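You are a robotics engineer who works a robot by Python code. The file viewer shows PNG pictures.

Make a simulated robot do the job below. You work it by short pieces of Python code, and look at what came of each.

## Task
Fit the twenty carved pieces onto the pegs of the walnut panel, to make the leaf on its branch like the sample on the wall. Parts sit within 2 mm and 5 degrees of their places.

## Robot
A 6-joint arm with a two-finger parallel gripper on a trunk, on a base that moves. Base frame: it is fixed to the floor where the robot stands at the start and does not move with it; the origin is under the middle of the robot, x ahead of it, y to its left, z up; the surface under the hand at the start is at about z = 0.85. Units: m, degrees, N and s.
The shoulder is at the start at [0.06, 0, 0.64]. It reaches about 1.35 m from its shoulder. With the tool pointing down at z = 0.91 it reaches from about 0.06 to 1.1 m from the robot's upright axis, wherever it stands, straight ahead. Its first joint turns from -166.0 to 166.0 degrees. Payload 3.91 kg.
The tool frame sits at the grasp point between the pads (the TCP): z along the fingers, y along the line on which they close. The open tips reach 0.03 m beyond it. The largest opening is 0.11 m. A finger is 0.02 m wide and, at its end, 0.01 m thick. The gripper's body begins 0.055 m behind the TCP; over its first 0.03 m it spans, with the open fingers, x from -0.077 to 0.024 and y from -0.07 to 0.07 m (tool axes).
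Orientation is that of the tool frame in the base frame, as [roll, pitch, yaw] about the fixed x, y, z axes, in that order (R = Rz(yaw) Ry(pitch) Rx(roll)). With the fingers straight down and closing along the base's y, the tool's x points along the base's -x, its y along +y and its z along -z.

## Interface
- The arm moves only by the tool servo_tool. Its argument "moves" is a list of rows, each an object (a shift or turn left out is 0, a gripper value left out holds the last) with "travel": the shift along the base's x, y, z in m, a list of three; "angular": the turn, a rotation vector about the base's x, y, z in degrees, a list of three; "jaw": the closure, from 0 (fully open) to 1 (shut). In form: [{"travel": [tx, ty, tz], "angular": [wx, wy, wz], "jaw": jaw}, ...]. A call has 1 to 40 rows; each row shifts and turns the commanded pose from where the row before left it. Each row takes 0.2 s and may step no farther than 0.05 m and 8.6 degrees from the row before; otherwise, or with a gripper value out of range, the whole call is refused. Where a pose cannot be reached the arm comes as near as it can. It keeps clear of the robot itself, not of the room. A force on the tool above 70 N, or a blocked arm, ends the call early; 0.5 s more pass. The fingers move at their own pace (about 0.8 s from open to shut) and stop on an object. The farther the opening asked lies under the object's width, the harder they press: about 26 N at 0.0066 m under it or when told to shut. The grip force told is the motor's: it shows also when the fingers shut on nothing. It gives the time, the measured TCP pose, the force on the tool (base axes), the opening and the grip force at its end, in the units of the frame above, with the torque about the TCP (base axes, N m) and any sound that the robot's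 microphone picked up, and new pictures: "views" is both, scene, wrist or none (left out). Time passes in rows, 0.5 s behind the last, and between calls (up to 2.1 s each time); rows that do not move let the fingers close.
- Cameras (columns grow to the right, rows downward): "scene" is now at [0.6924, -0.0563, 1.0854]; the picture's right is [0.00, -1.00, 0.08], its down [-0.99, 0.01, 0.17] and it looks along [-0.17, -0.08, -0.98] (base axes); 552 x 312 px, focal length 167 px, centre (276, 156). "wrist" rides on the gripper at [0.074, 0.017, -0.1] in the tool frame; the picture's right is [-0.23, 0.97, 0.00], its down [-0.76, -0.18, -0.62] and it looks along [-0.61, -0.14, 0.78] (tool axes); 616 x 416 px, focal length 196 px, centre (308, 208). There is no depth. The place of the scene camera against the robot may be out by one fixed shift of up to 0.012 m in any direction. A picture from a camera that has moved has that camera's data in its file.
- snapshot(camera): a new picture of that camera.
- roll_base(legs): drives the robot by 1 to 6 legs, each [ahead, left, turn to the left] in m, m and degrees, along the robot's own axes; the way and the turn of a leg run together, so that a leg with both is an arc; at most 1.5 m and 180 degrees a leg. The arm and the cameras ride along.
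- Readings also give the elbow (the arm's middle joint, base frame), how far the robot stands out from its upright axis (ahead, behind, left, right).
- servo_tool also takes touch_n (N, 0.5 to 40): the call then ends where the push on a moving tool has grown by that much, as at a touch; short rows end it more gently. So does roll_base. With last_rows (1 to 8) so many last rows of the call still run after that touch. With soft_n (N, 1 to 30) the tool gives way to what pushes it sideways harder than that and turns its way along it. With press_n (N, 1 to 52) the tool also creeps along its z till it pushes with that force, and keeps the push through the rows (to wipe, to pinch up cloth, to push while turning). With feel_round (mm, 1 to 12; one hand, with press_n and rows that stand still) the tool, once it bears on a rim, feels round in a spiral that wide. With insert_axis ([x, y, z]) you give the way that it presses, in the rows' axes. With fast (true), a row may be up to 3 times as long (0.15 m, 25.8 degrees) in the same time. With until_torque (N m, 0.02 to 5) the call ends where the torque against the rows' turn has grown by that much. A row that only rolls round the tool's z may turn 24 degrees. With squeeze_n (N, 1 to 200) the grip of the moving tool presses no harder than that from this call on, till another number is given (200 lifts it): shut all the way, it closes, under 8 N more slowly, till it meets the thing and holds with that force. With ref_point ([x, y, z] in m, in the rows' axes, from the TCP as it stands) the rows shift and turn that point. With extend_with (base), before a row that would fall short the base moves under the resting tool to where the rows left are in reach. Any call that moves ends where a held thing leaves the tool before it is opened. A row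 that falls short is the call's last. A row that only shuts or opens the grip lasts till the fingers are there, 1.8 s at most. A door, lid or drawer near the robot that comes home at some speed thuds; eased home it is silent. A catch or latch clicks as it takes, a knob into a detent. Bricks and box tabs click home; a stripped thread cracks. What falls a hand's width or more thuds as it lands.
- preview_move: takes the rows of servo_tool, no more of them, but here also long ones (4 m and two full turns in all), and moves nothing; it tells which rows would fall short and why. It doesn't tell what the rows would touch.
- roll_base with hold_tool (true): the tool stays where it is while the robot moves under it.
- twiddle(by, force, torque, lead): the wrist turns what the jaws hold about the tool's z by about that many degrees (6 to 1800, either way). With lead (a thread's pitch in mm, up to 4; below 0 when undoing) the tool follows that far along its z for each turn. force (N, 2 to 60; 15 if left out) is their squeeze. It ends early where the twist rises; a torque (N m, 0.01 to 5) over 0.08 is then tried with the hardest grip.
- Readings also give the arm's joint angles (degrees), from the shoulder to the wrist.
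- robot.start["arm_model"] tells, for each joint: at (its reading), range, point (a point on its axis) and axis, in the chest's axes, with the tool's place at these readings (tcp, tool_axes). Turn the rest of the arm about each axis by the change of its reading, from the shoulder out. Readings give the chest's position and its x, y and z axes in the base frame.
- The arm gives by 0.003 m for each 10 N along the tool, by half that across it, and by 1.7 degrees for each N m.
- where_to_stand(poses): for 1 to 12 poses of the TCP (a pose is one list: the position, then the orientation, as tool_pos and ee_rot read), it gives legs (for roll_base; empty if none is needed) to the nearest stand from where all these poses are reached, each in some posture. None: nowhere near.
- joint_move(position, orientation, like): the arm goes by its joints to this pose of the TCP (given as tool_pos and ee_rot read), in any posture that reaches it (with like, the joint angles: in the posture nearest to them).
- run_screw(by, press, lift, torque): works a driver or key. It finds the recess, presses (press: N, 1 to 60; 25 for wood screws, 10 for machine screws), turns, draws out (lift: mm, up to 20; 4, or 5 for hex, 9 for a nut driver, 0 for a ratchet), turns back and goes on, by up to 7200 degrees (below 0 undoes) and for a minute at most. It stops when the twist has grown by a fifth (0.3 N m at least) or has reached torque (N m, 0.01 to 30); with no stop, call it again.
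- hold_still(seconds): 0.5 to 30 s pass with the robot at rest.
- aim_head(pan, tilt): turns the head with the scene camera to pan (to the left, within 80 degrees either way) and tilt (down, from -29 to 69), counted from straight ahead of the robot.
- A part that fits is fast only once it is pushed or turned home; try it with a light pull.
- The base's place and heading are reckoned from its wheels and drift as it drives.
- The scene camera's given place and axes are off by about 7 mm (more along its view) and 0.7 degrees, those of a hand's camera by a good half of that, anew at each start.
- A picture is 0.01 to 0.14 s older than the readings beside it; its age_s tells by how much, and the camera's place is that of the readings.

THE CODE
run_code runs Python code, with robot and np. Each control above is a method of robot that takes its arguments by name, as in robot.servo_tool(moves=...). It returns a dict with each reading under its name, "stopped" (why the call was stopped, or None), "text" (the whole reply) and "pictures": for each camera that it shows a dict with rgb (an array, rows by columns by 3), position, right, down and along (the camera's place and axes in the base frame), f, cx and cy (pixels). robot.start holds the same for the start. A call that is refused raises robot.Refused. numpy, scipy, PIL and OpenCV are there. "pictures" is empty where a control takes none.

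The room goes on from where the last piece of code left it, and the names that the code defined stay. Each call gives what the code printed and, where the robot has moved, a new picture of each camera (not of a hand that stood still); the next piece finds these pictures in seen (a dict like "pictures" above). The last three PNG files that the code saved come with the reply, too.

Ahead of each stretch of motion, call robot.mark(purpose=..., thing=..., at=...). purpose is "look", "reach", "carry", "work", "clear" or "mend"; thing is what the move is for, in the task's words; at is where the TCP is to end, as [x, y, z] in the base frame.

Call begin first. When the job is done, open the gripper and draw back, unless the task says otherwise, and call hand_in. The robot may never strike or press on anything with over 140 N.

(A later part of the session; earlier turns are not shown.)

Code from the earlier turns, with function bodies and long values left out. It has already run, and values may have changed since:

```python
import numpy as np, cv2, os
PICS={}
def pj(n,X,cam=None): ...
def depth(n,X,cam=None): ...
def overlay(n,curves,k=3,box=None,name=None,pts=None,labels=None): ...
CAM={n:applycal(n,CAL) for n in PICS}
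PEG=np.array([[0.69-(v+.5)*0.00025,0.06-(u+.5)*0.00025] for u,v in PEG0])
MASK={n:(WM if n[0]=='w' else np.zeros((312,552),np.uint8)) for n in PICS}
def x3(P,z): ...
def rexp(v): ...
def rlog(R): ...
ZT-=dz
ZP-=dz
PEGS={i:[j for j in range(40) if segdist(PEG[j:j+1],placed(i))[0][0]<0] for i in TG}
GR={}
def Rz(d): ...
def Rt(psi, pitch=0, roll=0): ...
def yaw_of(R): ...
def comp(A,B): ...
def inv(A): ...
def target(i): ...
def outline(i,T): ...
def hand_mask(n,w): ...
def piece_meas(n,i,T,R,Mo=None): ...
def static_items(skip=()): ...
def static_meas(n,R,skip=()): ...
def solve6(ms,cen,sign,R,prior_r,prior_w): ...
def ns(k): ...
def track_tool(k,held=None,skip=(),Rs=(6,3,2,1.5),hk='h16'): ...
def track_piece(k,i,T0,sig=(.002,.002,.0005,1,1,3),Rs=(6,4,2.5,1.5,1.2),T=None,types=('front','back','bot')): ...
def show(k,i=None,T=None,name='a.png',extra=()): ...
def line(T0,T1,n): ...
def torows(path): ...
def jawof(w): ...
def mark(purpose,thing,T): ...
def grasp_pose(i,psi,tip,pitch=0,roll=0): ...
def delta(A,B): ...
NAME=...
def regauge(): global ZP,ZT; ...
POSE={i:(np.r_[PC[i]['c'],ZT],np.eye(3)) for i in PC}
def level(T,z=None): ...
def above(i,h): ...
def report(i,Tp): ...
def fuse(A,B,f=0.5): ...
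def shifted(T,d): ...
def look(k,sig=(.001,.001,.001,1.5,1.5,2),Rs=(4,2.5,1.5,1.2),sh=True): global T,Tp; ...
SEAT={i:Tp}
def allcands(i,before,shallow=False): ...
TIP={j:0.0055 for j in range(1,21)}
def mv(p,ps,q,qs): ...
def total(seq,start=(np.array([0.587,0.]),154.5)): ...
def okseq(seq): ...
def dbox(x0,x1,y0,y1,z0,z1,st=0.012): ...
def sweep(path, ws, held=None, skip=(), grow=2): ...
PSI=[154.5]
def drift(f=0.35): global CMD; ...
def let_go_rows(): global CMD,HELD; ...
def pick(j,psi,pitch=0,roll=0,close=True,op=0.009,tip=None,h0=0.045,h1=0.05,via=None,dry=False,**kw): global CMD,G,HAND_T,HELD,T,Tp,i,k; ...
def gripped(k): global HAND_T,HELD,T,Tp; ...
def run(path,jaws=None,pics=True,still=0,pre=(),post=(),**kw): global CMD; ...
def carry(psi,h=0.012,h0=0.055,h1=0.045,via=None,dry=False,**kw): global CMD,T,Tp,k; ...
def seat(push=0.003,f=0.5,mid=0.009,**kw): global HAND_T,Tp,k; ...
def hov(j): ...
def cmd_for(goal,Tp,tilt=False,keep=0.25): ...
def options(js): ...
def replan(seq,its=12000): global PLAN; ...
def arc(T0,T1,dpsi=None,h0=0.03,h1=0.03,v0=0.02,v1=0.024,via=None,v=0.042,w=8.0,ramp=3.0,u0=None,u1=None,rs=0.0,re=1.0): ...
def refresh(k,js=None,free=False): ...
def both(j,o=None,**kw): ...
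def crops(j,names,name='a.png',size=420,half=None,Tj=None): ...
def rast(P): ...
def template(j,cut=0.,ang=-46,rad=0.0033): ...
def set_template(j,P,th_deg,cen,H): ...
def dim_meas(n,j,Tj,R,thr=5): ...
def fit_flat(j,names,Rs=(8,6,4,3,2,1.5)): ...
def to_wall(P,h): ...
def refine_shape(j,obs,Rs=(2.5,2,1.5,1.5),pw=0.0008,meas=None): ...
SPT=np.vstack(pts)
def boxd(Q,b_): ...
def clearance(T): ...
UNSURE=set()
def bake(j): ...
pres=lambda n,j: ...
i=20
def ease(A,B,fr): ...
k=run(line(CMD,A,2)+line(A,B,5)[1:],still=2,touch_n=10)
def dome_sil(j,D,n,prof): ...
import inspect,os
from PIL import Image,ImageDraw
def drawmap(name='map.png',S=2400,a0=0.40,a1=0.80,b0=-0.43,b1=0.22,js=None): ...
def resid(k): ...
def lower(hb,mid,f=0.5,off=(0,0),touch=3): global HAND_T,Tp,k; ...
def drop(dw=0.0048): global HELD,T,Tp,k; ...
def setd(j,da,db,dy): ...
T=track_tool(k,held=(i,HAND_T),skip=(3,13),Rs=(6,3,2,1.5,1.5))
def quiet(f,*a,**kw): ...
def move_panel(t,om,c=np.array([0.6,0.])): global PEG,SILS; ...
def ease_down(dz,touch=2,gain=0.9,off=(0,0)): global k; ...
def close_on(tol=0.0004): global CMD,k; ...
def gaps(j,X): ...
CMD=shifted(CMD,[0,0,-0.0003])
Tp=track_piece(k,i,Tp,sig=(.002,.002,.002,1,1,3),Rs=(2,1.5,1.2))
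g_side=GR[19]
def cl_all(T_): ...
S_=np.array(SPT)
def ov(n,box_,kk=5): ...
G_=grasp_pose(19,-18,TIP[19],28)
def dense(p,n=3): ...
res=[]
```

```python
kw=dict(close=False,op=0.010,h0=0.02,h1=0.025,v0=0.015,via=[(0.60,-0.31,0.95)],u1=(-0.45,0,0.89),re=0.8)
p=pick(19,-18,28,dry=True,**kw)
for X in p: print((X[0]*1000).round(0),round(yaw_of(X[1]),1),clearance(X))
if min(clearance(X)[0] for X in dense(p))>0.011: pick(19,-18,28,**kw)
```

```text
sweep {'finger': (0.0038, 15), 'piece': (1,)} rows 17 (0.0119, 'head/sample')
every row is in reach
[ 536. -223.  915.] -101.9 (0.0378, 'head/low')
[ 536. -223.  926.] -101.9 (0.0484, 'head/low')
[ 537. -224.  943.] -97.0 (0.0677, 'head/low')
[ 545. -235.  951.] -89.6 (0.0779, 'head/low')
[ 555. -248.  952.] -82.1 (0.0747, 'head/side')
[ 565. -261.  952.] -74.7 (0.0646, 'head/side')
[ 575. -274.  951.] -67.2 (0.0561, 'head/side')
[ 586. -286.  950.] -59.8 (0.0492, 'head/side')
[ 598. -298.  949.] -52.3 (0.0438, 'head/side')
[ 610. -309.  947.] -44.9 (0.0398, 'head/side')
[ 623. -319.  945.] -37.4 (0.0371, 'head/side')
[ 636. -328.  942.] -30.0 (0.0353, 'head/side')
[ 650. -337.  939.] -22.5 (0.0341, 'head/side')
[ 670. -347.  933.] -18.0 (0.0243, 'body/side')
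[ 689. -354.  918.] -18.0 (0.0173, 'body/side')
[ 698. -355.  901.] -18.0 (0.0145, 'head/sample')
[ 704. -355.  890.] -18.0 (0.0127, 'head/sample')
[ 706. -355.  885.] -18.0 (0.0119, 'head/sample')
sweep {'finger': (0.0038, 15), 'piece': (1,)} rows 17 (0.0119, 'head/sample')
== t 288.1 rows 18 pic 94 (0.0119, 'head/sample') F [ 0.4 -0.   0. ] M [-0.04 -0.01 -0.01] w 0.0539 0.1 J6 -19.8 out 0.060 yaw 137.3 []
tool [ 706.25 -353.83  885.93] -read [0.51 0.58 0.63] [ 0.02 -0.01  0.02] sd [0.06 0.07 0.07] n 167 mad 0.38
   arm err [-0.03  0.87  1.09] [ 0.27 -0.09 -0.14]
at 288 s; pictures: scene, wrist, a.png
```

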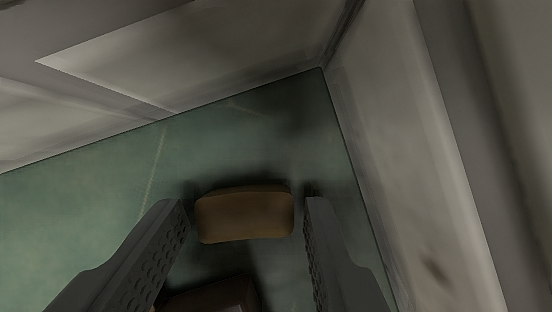

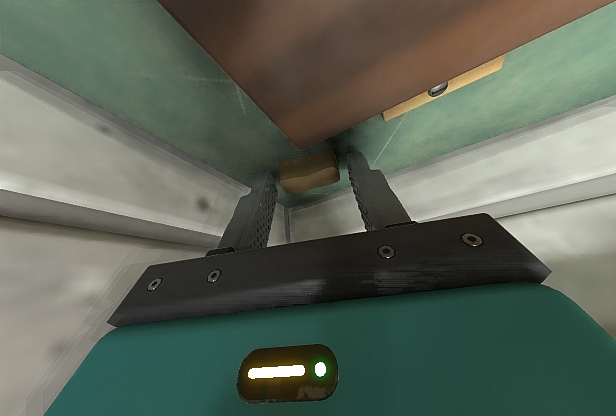

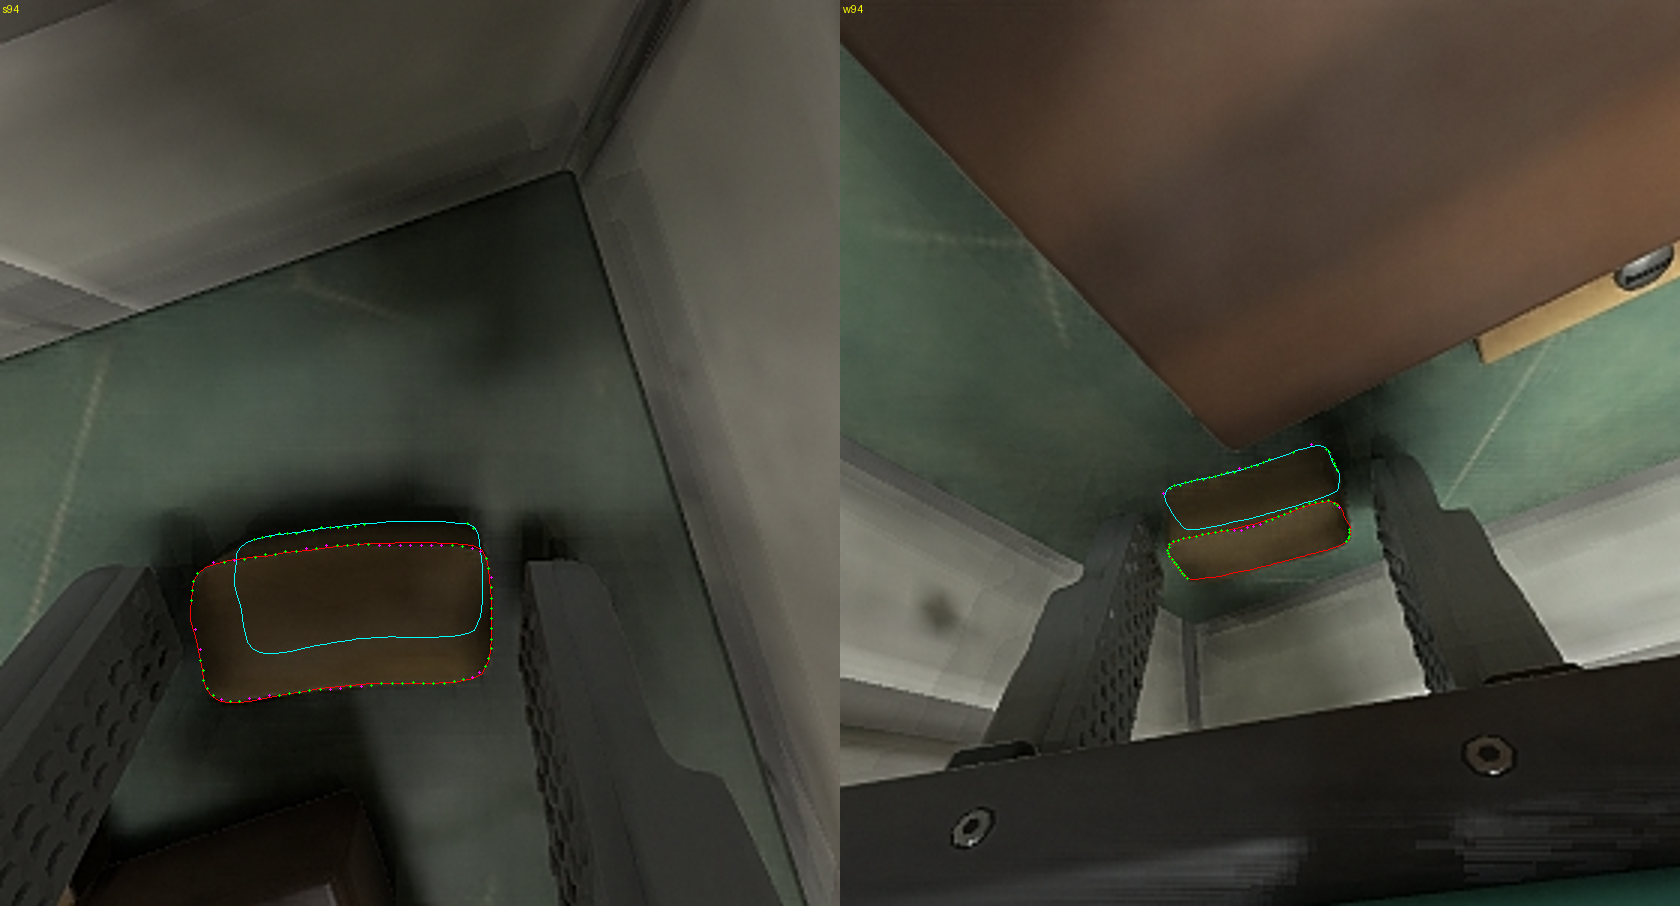

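```python
close_on(tol=0.002)
Tp=track_piece(k,i,Tp,sig=(.002,.002,.002,.3,.3,3),Rs=(2,1.5,1.2)); HAND_T=comp(inv(T),Tp)
PARK=(np.array([0.618,-0.297,ZP-0.0003]),Rz(-37)@level(Tp)[1]); H1=comp(PARK,inv(HAND_T)); print(H1[0],yaw_of(H1[1]),clearance(H1))
P0=POSE.pop(19)
for u0,h0,rs in (((-0.2,0,0.98),0.015,0.3),((-0.2,0,0.98),0.02,0.4),((-0.3,0,0.95),0.02,0.3)):
    p=arc(CMD,shifted(H1,[0,0,-0.0012]),h0=h0,h1=0.012,v0=0.02,v1=0.006,u0=u0,rs=rs)
    print(len(p)-1,min(clearance(X) for X in dense(p)),sweep(p[:-1],[0.043],held=(19,HAND_T),grow=4))
for X in p: print((X[0]*1000).round(0),round(yaw_of(X[1]),1),clearance(X),((comp(X,HAND_T)[0]-[0,0,ZP])*1000).round(1))
print(robot.preview_move(moves=torows(p))['text'])
```

```text
trim [0 0 0]
== t 289.1 rows 2 pic 95 (0.0119, 'head/sample') F [ 0.1 -0.1  0.3] M [-0.03  0.02 -0.01] w 0.0433 25.7 J6 -20.2 out 0.060 yaw 137.7 []
tool [ 706.22 -354.74  886.7 ] -read [0. 0. 0.] [0. 0. 0.] sd [0.6 0.6 0.6] n 0 mad 0.00
   arm err [-0.05 -0.04  1.86] [0.4  0.08 0.29] width 0.0433 0.0436
piece 19 -expected [-0.4  -0.12  1.32] [-0.81  0.53 -0.4 ] sd [0.21 0.25 0.13] [0.39 0.68 0.29] n 118 mad 0.29
piece 19 -expected [-0.67  0.33  0.01] [ 0.01 -0.01  0.14] sd [0.1  0.22 0.1 ] [0.2  0.19 0.27] n 73 mad 0.48
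   tips over its bottom 10.3
piece 19 -expected [ 0.46 -0.13  1.36] [-0.18  0.05 -0.38] sd [0.12 0.26 0.1 ] [0.25 0.28 0.32] n 123 mad 0.39
[ 0.60982212 -0.28581103  0.90329396] -54.71362930053474 (0.0387, 'cam/low')
9 (0.012, 'head/sample') {'finger': (0.0044, 0), 'piece': (0.0047, 7)}
10 (0.012, 'head/sample') {'finger': (0.0044, 0), 'piece': (0.004, 8)}
9 (0.012, 'head/sample') {'finger': (0.0044, 0), 'piece': (0.0047, 7)}
[ 706. -355.  885.] -17.9 (0.012, 'head/sample') [ 719.5 -359.   -18.1]
[ 703. -355.  896.] -17.9 (0.013, 'head/sample') [ 716.3 -359.    -8. ]
[ 695. -354.  917.] -17.9 (0.0148, 'head/sample') [ 708.2 -357.9   13.4]
[ 671. -336.  925.] -19.6 (0.0255, 'head/sample') [ 684.2 -341.    21.6]
[ 656. -324.  925.] -27.4 (0.0351, 'head/sample') [ 668.7 -330.7   21.7]
[ 642. -312.  924.] -35.3 (0.0477, 'head/sample') [ 653.1 -320.2   20.8]
[ 627. -300.  923.] -43.2 (0.058, 'cam/low') [ 637.3 -309.6   19.1]
[ 614. -289.  918.] -50.7 (0.0539, 'cam/low') [ 622.4 -299.5   14.9]
[ 610. -286.  908.] -54.7 (0.0432, 'cam/low') [ 618.  -297.     4.2]
[ 610. -286.  902.] -54.7 (0.0375, 'cam/low') [ 618.  -297.    -1.5]
every row is in reach
at 289 s; pictures: scene, wrist, a.png
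```

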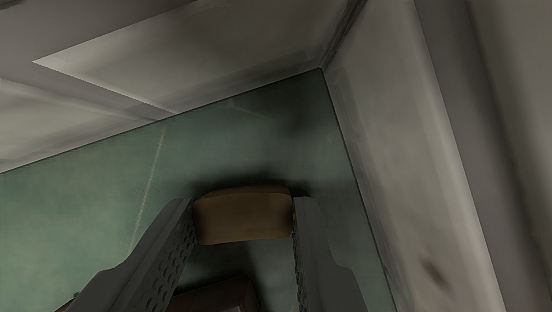

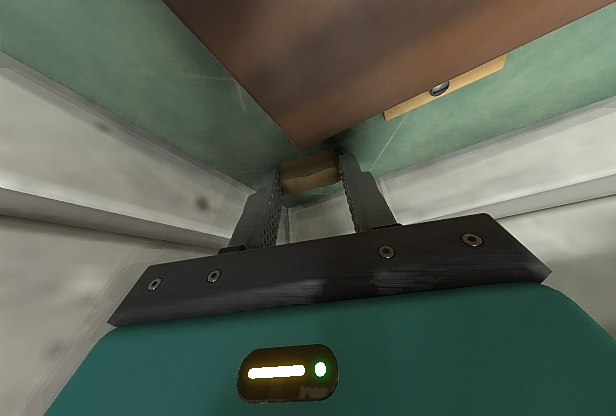

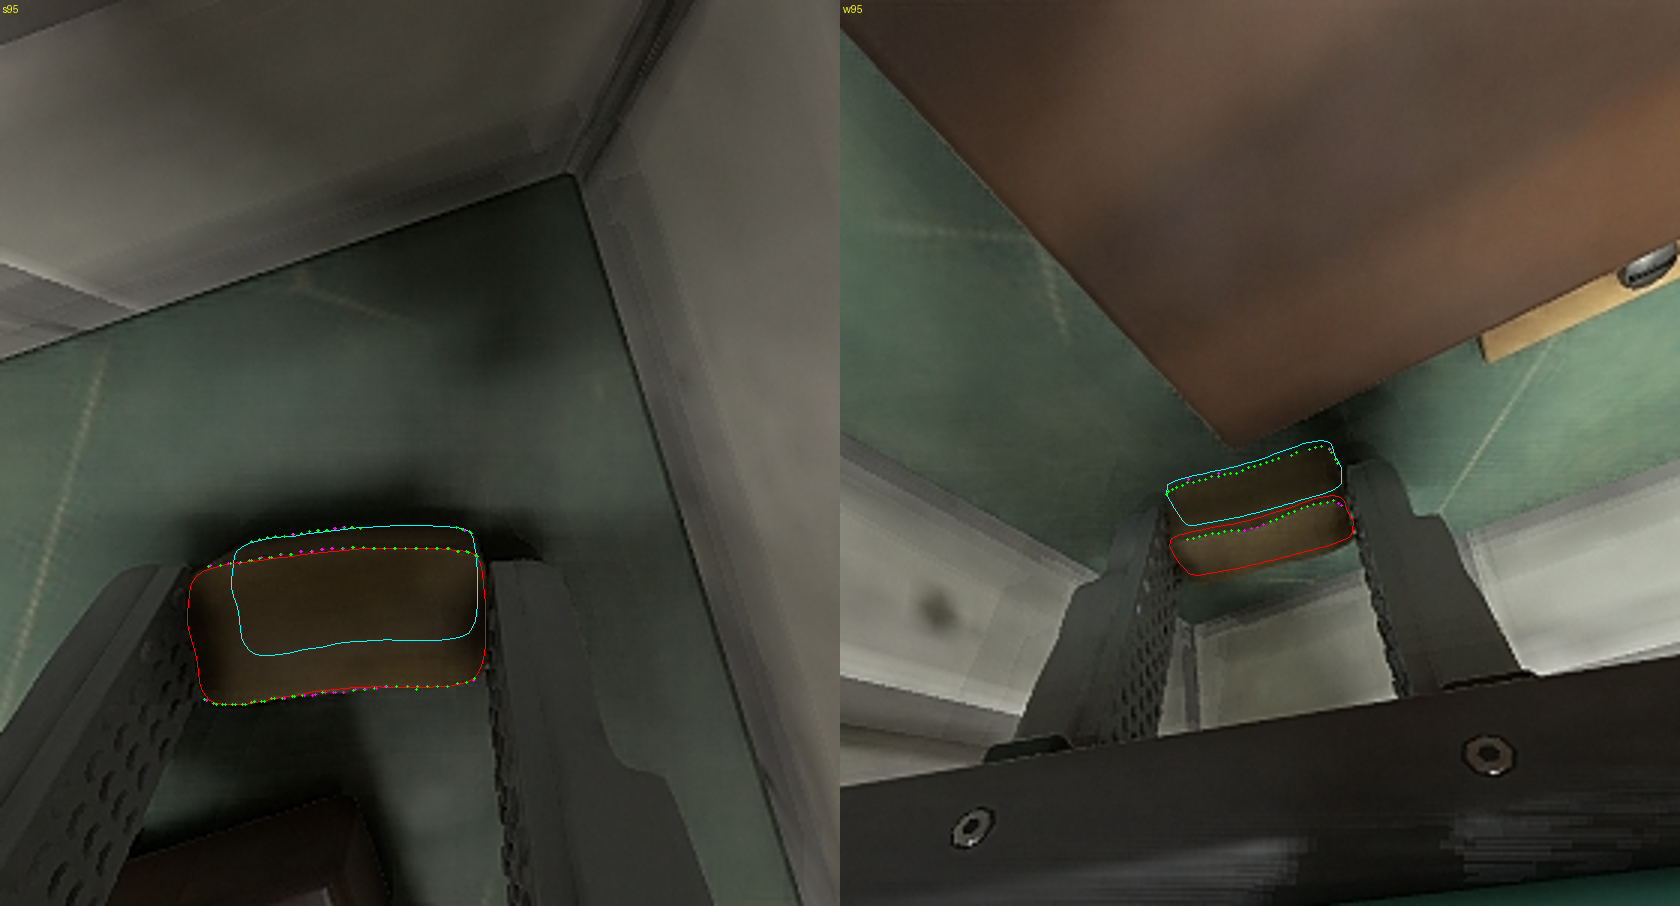

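```python
p=arc(CMD,shifted(H1,[0,0,0.002]),h0=0.02,h1=0.012,v0=0.022,v1=0.005,u0=(-0.2,0,0.98),rs=0.3)+[shifted(H1,[0,0,0.0003]),shifted(H1,[0,0,-0.001])]
print(len(p)-1,min(clearance(X) for X in dense(p)),sweep(p[:-2],[0.043],held=(19,HAND_T),grow=4),robot.preview_move(moves=torows(p))['text'])
mark('carry',NAME[19],H1); PSI[0]=yaw_of(H1[1])
k=run(p,still=2)
T=track_tool(k,held=(i,HAND_T)); print(*delta(T,CMD)); Tp=track_piece(k,i,comp(T,HAND_T),sig=(.001,.001,.001,1.5,1.5,2),Rs=(4,2.5,1.5,1.2)); print(delta(Tp,PARK)); show(k,i,Tp)
```

```text
11 (0.012, 'head/sample') {'finger': (0.0044, 0), 'piece': (0.0022, 8)} every row is in reach
== t 291.8 rows 13 pic 96 (0.012, 'head/sample') F [ 0.3 -0.2  3.5] M [-0.06  0.01 -0.02] w 0.0433 26.0 J6 39.4 out 0.052 yaw 100.9 []
tool [ 609.72 -285.55  903.35] -read [ 0.93 -0.6  -0.35] [ 0.03 -0.05  0.02] sd [0.06 0.11 0.1 ] n 237 mad 0.31
[-0.1   0.26  1.05] [-0.29 -0.16  0.27]
piece 19 -expected [ 0.16  0.1  -0.15] [0.02 0.24 0.14] sd [0.2  0.2  0.11] [0.54 0.48 0.36] n 109 mad 0.34
(array([ 0.21,  0.22, -0.02]), array([-0.26,  0.08,  0.41]))
at 292 s; pictures: scene, wrist, a.png
```

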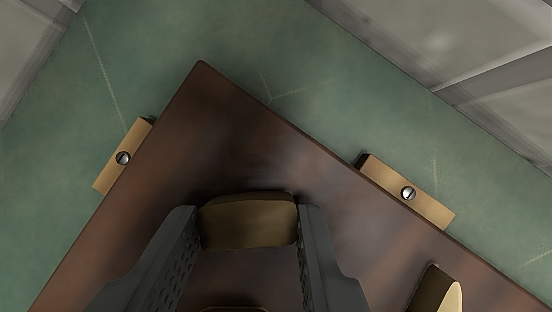

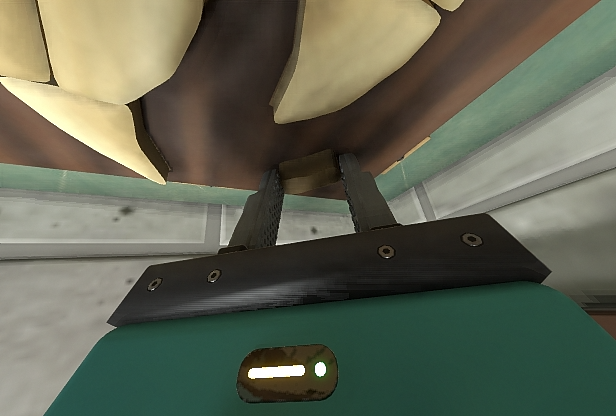

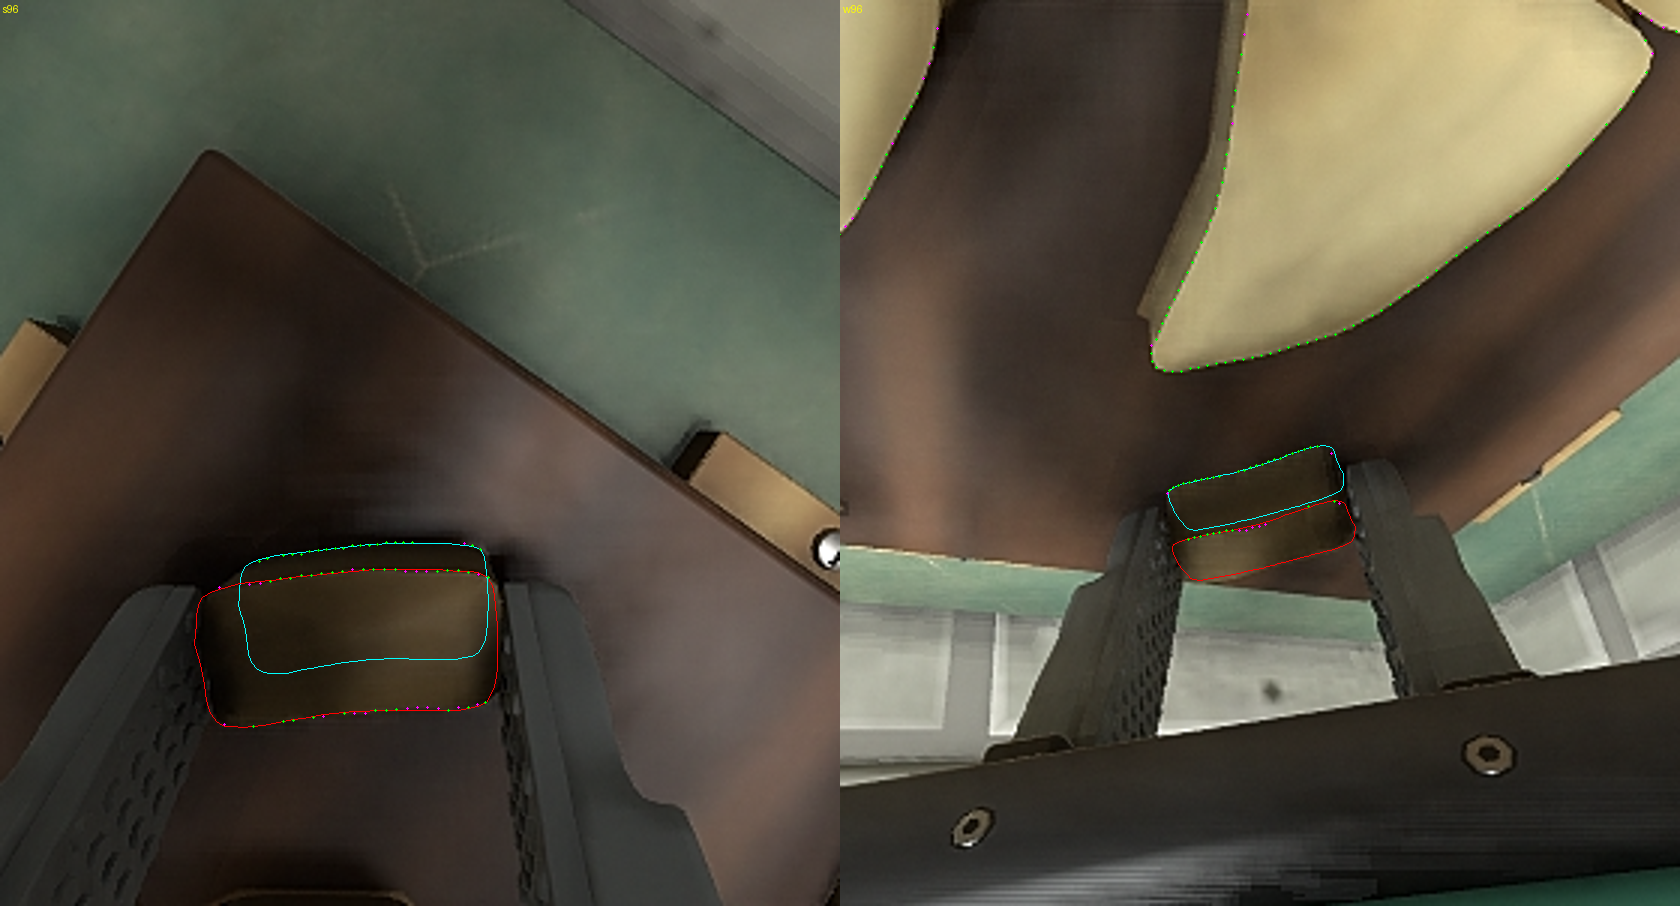

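```python
Q=level(fuse(comp(T,HAND_T),Tp,0.5)); POSE[19]=(np.r_[Q[0][:2],ZP-0.0003],Q[1]); HELD=None; UNSURE.add(19)
GR[19]=g_side; TIP[19]=0.0062; G=grasp_pose(19,g_side['ang'],TIP[19],0)
C0=shifted(CMD,[0,0,0.001]); t0=C0[0]+C0[1]@[0,0,.03]; t1=G[0]+G[1]@[0,0,.03]; y0=yaw_of(C0[1]); y1=yaw_of(G[1]); L0=Rz(-y0)@C0[1]; L1=Rz(-y1)@G[1]; dl=rlog(L1@L0.T)
st=np.r_[0.4,0.8,np.ones(11),0.65,0.3]; fs=np.r_[0,np.cumsum(st)/st.sum()]; p=[]
for f in fs:
    R_=Rz(y0+(y1-y0)*f)@rexp(dl*f)@L0; p.append((t0+(t1-t0)*f+[0,0,0.002*np.sin(np.pi*f)]-R_@[0,0,.03],R_))
print(y0,y1,min(clearance(X) for X in dense(p)),sweep(p,[0.060],skip=(19,),grow=4),max(np.linalg.norm(x['angular']) for x in torows(p)),robot.preview_move(moves=torows(p))['text'])
O=x3(outline(19,POSE[19]),ZP+0.012); print([round(float(abs(((O-X[0])@X[1])[:,1]).max())*2000,1) for X in p])
if min(clearance(X)[0] for X in dense(p))>0.009 and sweep(p,[0.060],skip=(19,),grow=4)['finger'][0]>0.002:
    mark('clear',NAME[19],C0); robot.servo_tool(moves=[dict({'travel':[0,0,0]},**x) for x in torows([CMD,C0])+[{'jaw':jawof(0.060)}]]); CMD=C0
    mark('reach',NAME[19],G); PSI[0]=y1
    k=run(p,{14:jawof(0.040)},post=[{},{'jaw':1.0},{}]); gripped(k); UNSURE.discard(19)
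```

```text
-54.71362930053474 39.920698868661944 (0.0271, 'head/low') {'finger': (0.0041, 0), 'piece': (1,)} 7.509410653402668 every row is in reach
[44.3, 44.2, 43.9, 44.9, 45.2, 44.9, 44.1, 42.8, 41.0, 38.6, 35.9, 32.7, 28.9, 24.9, 22.3, 21.5]
== t 296.9 rows 18 pic 97 (0.0271, 'head/low') F [ 0.1 -0.   0.1] M [ 0.01 -0.02  0.  ] w 0.02 25.8 J6 -69.9 out 0.113 yaw -164.3 []
tool [ 618.12 -296.93  903.07] -read [ 0.34 -1.34 -0.93] [-0.03 -0.01  0.01] sd [0.07 0.1  0.1 ] n 570 mad 0.22
   arm err [-0.03 -0.08 -0.94] [0.06 0.19 0.19] width 0.02 0.0206
piece 19 -expected [-0.58  0.04 -0.11] [-0.13  0.03  0.16] sd [0.12 0.16 0.1 ] [0.52 0.38 0.33] n 79 mad 0.27
piece 19 -expected [-0.55  0.06 -0.05] [-0.03  0.02  0.15] sd [0.08 0.1  0.07] [0.19 0.17 0.32] n 79 mad 0.21
   tips over its bottom 5.3
at 297 s; pictures: scene, wrist, a.png
```

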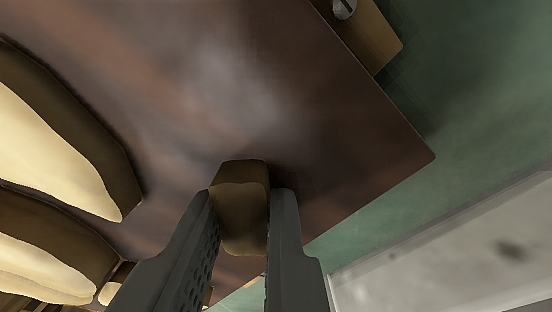

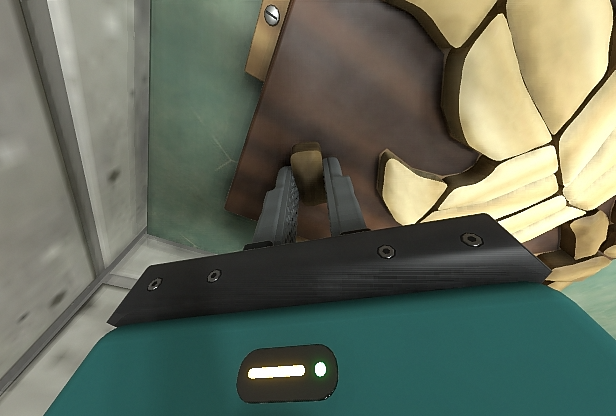

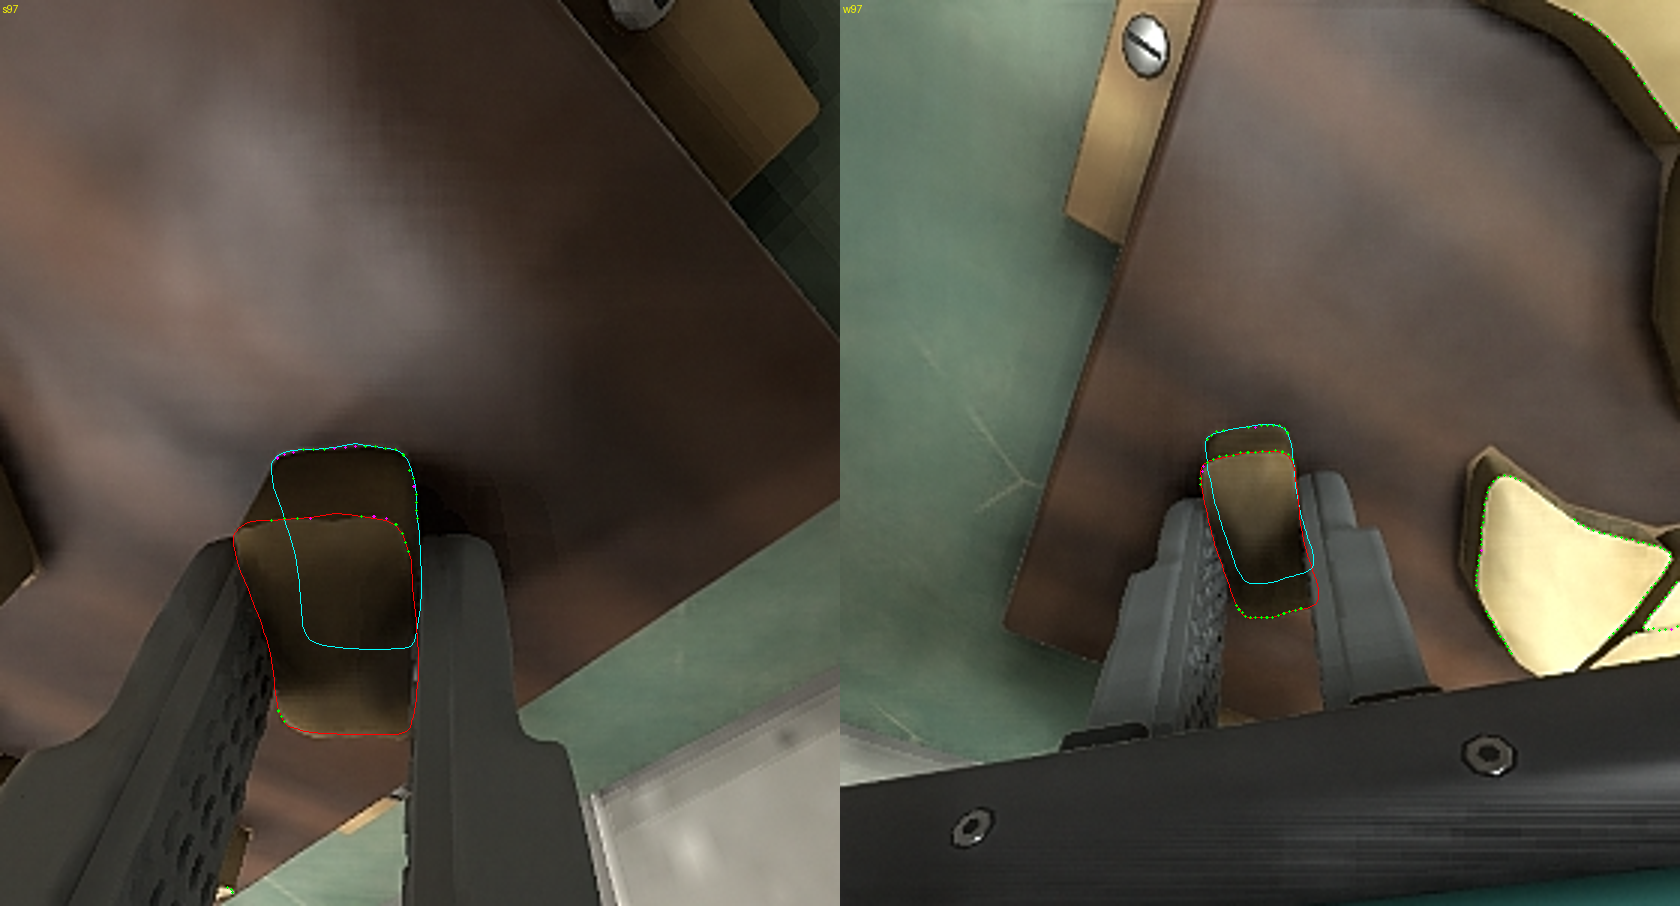

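```python
for via in (None,[(0.60,-0.18,0.955)]):
    p=carry(-48.4,h=hov(19),via=via,dry=True); cl=min(clearance(X)[0] for X in dense(p)); print(cl,hov(19))
    if cl>0.013: break
if cl>0.011:
    carry(-48.4,h=hov(19),via=via); refresh(k); print(gaps(19,target(19)),gaps(19,Tp))
```

```text
sweep {'finger': (0.006, 0), 'piece': (0.0114, 1)} rows 15 (0.0117, 'head/sample')
every row is in reach
0.0117 0.022334610735195017
sweep {'finger': (0.006, 0), 'piece': (0.0114, 1)} rows 15 (0.0151, 'head/sample')
every row is in reach
0.0151 0.022334610735195017
sweep {'finger': (0.006, 0), 'piece': (0.0114, 1)} rows 15 (0.0151, 'head/sample')
== t 300.4 rows 16 pic 98 (0.0151, 'head/sample') F [ 0.6  0.7 -0.7] M [-0.01  0.02 -0.01] w 0.02 25.5 J6 40.8 out 0.064 yaw 107.4 []
tool [617.2  -46.46 926.17] -read [0.54 0.71 0.87] [-0.01 -0.02  0.03] sd [0.05 0.04 0.05] n 2025 mad 0.23
   arm err [0.27 1.2  0.42] [-0.03  0.2   0.16]
piece 19 -expected [0.01 0.07 0.08] [ 0.23  0.21 -0.57] sd [0.16 0.17 0.21] [0.53 0.6  0.49] n 60 mad 0.25
   piece-target [ 0.15  1.25 22.83] [ 0.2   0.42 -0.4 ] holes-pegs [[0.22, 1.33, 22.95], [0.08, 1.19, 22.73]]
   piece-target [ 0.14  1.18 22.75] [-0.03  0.2   0.16] holes-pegs [[0.12, 1.15, 22.79], [0.17, 1.21, 22.73]]
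   set pieces
     17:[0.12, 0.07, -0.3] [-0.0, -0.0, 0.3] sd0.08 mad0.17
     15:[0.13, -0.46, -0.3] [-0.0, -0.0, 0.8] sd0.08 mad0.26
     14:[-0.25, 0.29, -0.29] [0.0, -0.0, -0.1] sd0.07 mad0.27
     4:[0.12, 0.04, -0.3] [0.0, 0.0, 0.2] sd0.10 mad0.23
     20:[0.22, -0.28, -0.3] [0.0, 0.0, -0.0] sd0.08 mad0.30
     12:[-0.56, -0.3, -0.3] [-0.0, 0.0, -0.1] sd0.09 mad0.28
     16:[0.46, 0.13, -0.3] [-0.0, 0.0, 0.0] sd0.08 mad0.19
     8:[0.21, -0.21, -0.3] [0.0, 0.0, 0.1] sd0.09 mad0.20
     9:[0.51, -0.14, -0.29] [-0.0, 0.0, 1.6] sd0.08 mad0.18
     3:[0.02, 0.01, -0.3] [-0.0, 0.0, -1.0] sd0.09 mad0.18
     6:[-0.06, -0.58, -0.29] [0.0, -0.0, -0.1] sd0.11 mad0.17
     11:[-0.14, 0.04, -0.3] [0.0, 0.0, -0.1] sd0.08 mad0.17
     5:[-0.46, -0.16, -0.3] [0.0, -0.0, -0.2] sd0.09 mad0.15
     1:[-0.03, -0.31, -0.3] [-0.0, 0.0, 0.1] sd0.10 mad0.20
     2:[-0.15, 0.4, -0.3] [0.0, 0.0, 0.9] sd0.14 mad0.19
{17: 1.23, 20: 1.36} {17: 0.33, 20: 2.18}
at 300 s; pictures: scene, wrist, a.png
```

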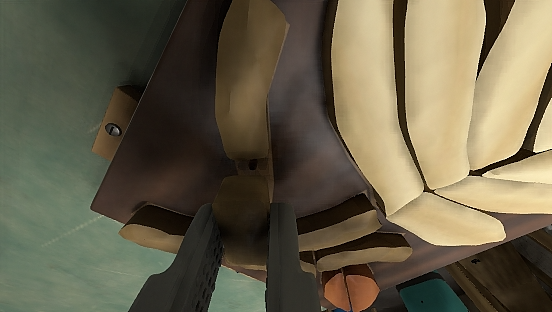

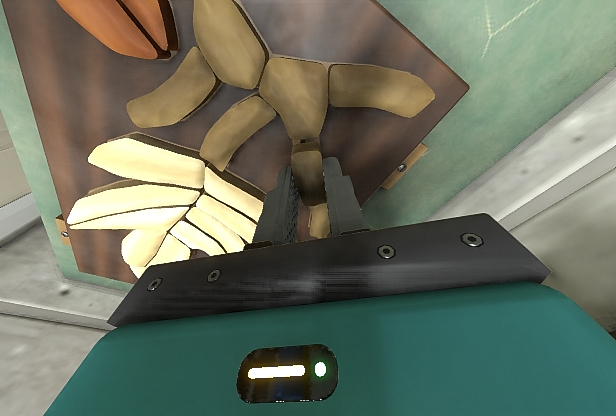

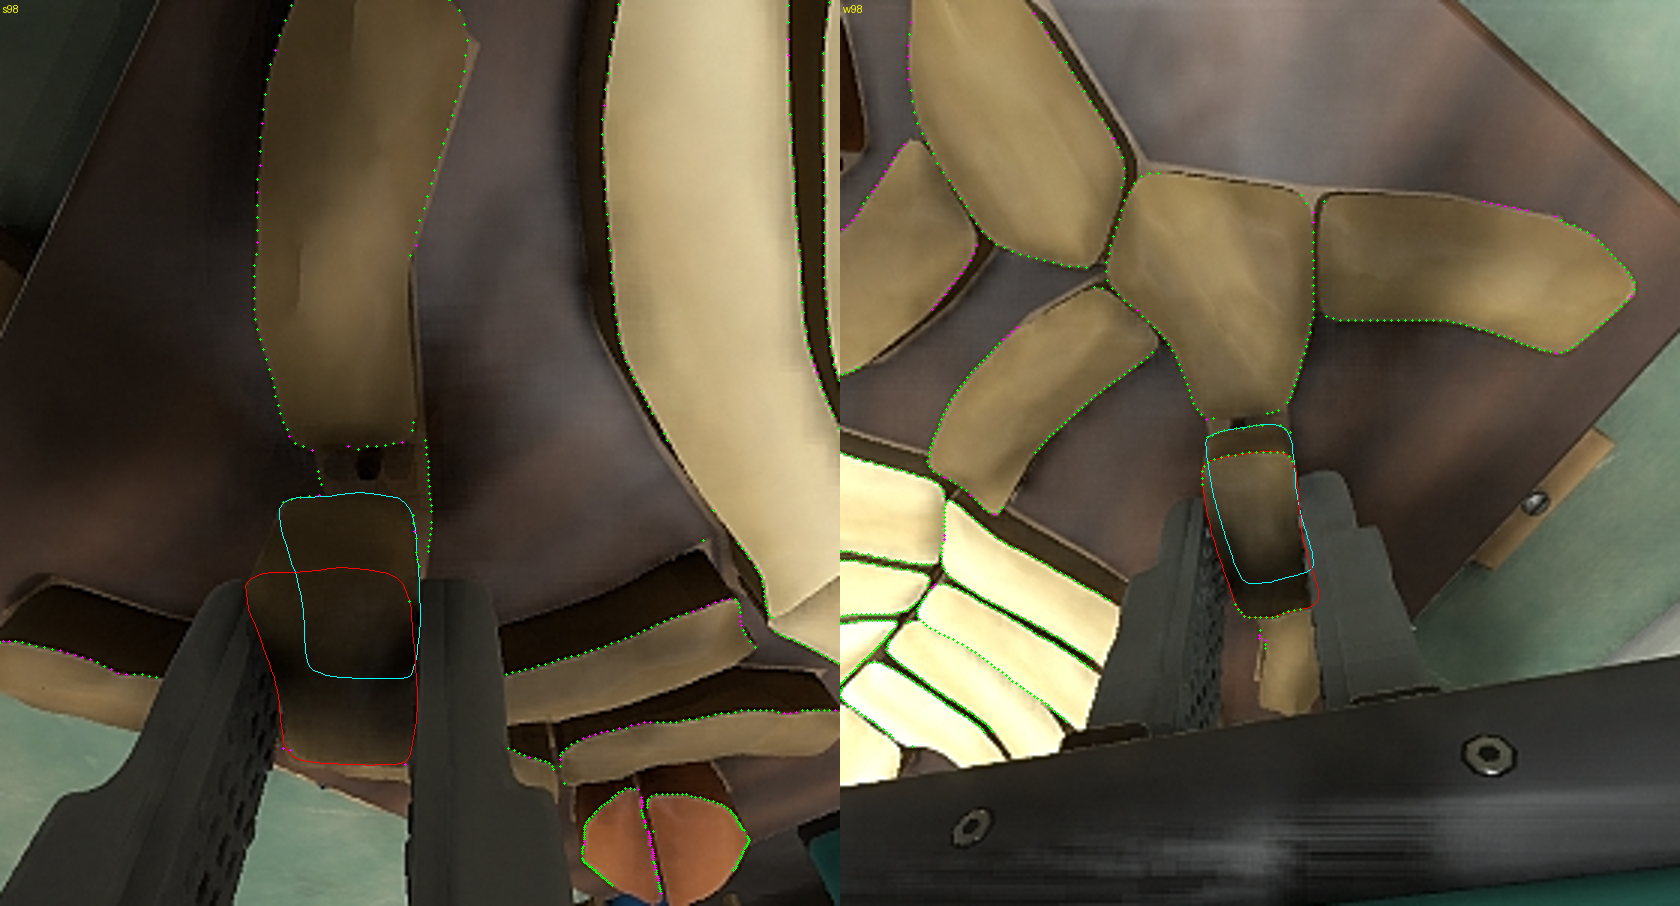

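```python
seat(mid=0.0188,f=0.4); print(gaps(19,Tp))
```

```text
sweep (0.0057, 1)
== t 302.9 rows 12 pic 99 (0.023, 'head/low') F [ 0.9 -0.   8. ] M [ 0.    0.   -0.01] w 0.02 26.3 J6 40.7 out 0.064 yaw 107.5 []
tool [616.97 -46.98 903.04] -read [-0.02 -0.07  0.04] [-0.   -0.02 -0.04] sd [0.04 0.03 0.04] n 1544 mad 0.22
   arm err [-0.05  0.88  3.03] [-0.   -0.11 -0.01]
piece 19 -expected [ 0.12 -0.19 -0.23] [-0.38  0.27  0.08] sd [0.3  0.22 0.19] [0.57 1.01 0.47] n 29 mad 0.16
   piece-target [ 0.12  0.5  -0.57] [-0.32  0.41  0.05] holes-pegs [[0.11, 0.49, -0.54], [0.13, 0.51, -0.58]]
   piece-target [-0.    0.69 -0.34] [ 0.06  0.14 -0.03] holes-pegs [[0.0, 0.7, -0.3], [-0.01, 0.68, -0.38]]
{17: 0.91, 20: 1.64}
at 303 s; pictures: scene, wrist, a.png
```

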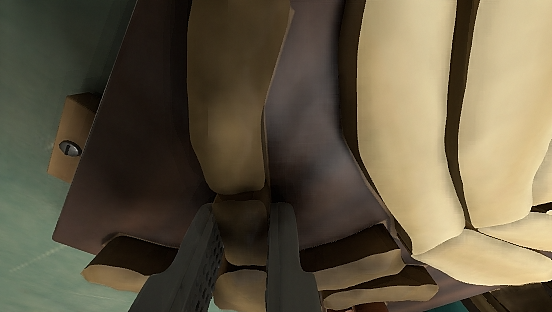

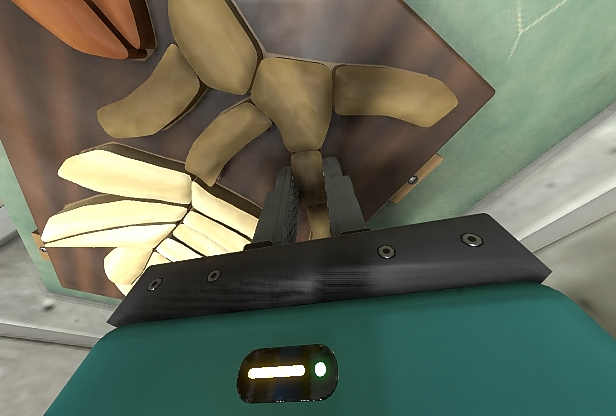

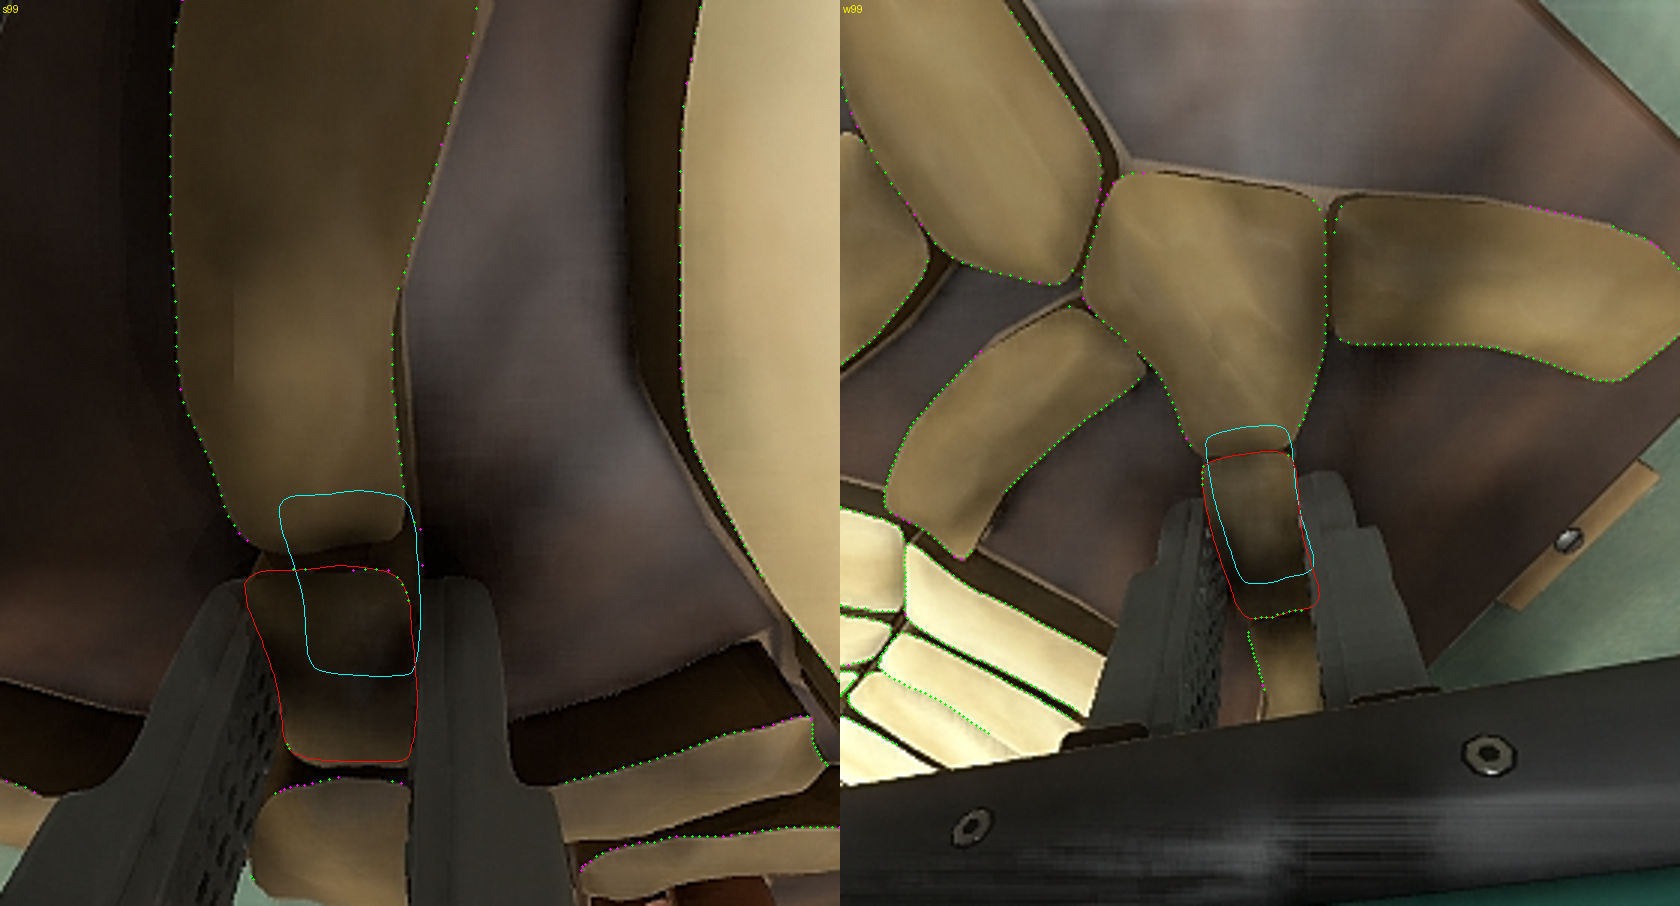

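```python
def worst():
    for j in sorted(SEAT):
        X=POSE.get(j,SEAT[j]); d=delta(X,target(j)); e=np.linalg.norm(outline(j,X)-outline(j,target(j)),axis=1)
        print(j,'centre %.2f mm'%np.hypot(*d[0][:2]),'yaw %.1f'%d[1][2],'worst edge point %.2f'%(e.max()*1000))
worst()
S=7000;a1=0.69;b1=-0.08; im=Image.new('RGB',(1000,900),'white'); d=ImageDraw.Draw(im); f=lambda P:[((b1-p[1])*S,(a1-p[0])*S) for p in P]
for j in POSE: d.polygon(f(outline(j,POSE[j])),outline='blue'); d.polygon(f(outline(j,target(j))),outline='green')
O=outline(9,POSE[9]); ix=np.where(O[:,0]>0.632)[0]; print((O[ix][::2]*1000).round(1).tolist()); print(POSE[9][0],PEG[PEGS[9]])
im.save('m.png')
```

```text
1 centre 0.31 mm yaw 0.1 worst edge point 0.40
2 centre 0.43 mm yaw 0.9 worst edge point 0.95
3 centre 0.02 mm yaw -1.0 worst edge point 0.85
4 centre 0.13 mm yaw 0.2 worst edge point 0.32
5 centre 0.49 mm yaw -0.2 worst edge point 0.58
6 centre 0.58 mm yaw -0.1 worst edge point 0.67
7 centre 0.64 mm yaw 0.1 worst edge point 0.68
8 centre 0.30 mm yaw 0.1 worst edge point 0.32
9 centre 0.53 mm yaw 1.6 worst edge point 2.19
10 centre 0.15 mm yaw 0.3 worst edge point 0.38
11 centre 0.15 mm yaw -0.1 worst edge point 0.19
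12 centre 0.64 mm yaw -0.1 worst edge point 0.67
13 centre 0.17 mm yaw 0.1 worst edge point 0.22
14 centre 0.38 mm yaw -0.1 worst edge point 0.45
15 centre 0.48 mm yaw 0.8 worst edge point 0.75
16 centre 0.48 mm yaw 0.0 worst edge point 0.48
17 centre 0.14 mm yaw 0.3 worst edge point 0.28
18 centre 0.29 mm yaw 0.4 worst edge point 0.52
19 centre 0.58 mm yaw 0.0 worst edge point 0.59
20 centre 0.36 mm yaw -0.0 worst edge point 0.36
[[658.0, -153.1], [656.9, -149.5], [655.6, -146.3], [654.3, -143.2], [653.1, -140.3], [651.7, -137.5], [650.2, -134.9], [648.4, -132.4], [646.5, -130.0], [644.7, -127.7], [642.8, -125.3], [640.9, -123.0], [639.0, -120.7], [636.8, -118.7], [634.4, -116.9], [632.3, -140.4], [634.7, -142.1], [637.1, -143.9], [639.6, -145.6], [642.0, -147.4], [644.5, -149.1], [647.0, -151.0], [649.7, -152.9], [652.8, -154.9], [656.3, -156.2]]
[ 0.6011198  -0.11599372  0.86781044] [[ 0.61199883 -0.11591425]
 [ 0.5833723  -0.10671939]]
at 303 s; pictures: m.png
```

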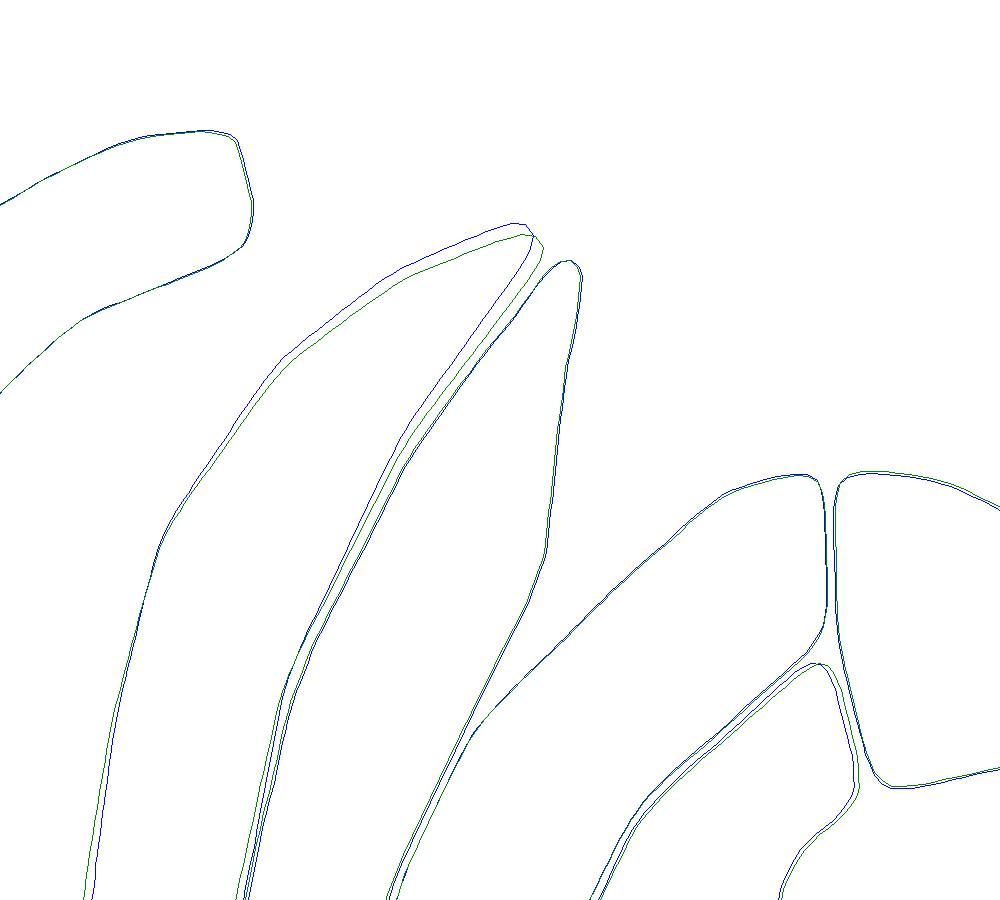

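```python
ps=-70; nrm=np.array([-np.sin(np.radians(ps)),np.cos(np.radians(ps)),0]); cp=np.array([0.657,-0.150,ZP+0.007])
cp+=nrm*(((x3(outline(9,POSE[9]),0)-cp)@nrm)[outline(9,POSE[9])[:,0]>0.65].max()); print(cp)
WN=0.004
def nudge_pose(gap,roll=-7):
    R_=Rt(ps,0,roll); q=cp+nrm*gap   # q: outer lower edge of the near finger
    return (q-R_@np.array([0,-(WN/2+0.010),0.030]),R_)
for roll in (0,-4,-7,-10): print(roll,[clearance(shifted(nudge_pose(0.0035,roll),[0,0,d])) for d in (0,0.02,0.04)])
N0=nudge_pose(0.0037); sv=(CMD,HELD,dict(POSE)); pre,w0=let_go_rows()
for via in (None,[(0.635,-0.11,0.94)]):
    p=arc(CMD,N0,dpsi=ps-PSI[0],h0=0.012,h1=0.012,v0=0.016,v1=0.014,via=via); print(len(p)-1,min(clearance(X) for X in dense(p)),sweep(p,[w0]*3+[0.016,WN],grow=2),robot.preview_move(moves=torows(p))['text'])
for X in p: print((X[0]*1000).round(0),round(yaw_of(X[1]),1),clearance(X))
CMD,HELD=sv[:2]; POSE.clear(); POSE.update(sv[2])
```

```text
[ 0.65708456 -0.14996922  0.87511044]
0 [(0.0085, 'body/sample'), (0.0076, 'body/sample'), (0.0035, 'head/sample')]
-4 [(0.019, 'body/sample'), (0.0177, 'body/sample'), (0.0132, 'head/sample')]
-7 [(0.0252, 'head/low'), (0.0237, 'body/sample'), (0.0204, 'head/sample')]
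-10 [(0.0238, 'head/low'), (0.0292, 'body/sample'), (0.0266, 'head/sample')]
8 (0.0185, 'head/sample') {'finger': (0.003, 1), 'piece': (1,)} every row is in reach
8 (0.02, 'head/sample') {'finger': (0.0015, 1), 'piece': (1,)} every row is in reach
[617. -48. 903.] -48.1 (0.0263, 'head/low')
[617. -48. 914.] -48.1 (0.0301, 'head/sample')
[619. -56. 933.] -50.9 (0.029, 'head/sample')
[630. -88. 938.] -56.7 (0.0247, 'head/sample')
[ 644. -116.  938.] -62.1 (0.0245, 'head/sample')
[ 659. -136.  936.] -66.4 (0.02, 'head/sample')
[ 668. -146.  925.] -69.7 (0.0235, 'body/sample')
[ 668. -146.  912.] -70.0 (0.025, 'body/sample')
[ 668. -146.  906.] -70.0 (0.0252, 'head/low')
at 303 s; pictures: scene, wrist
```

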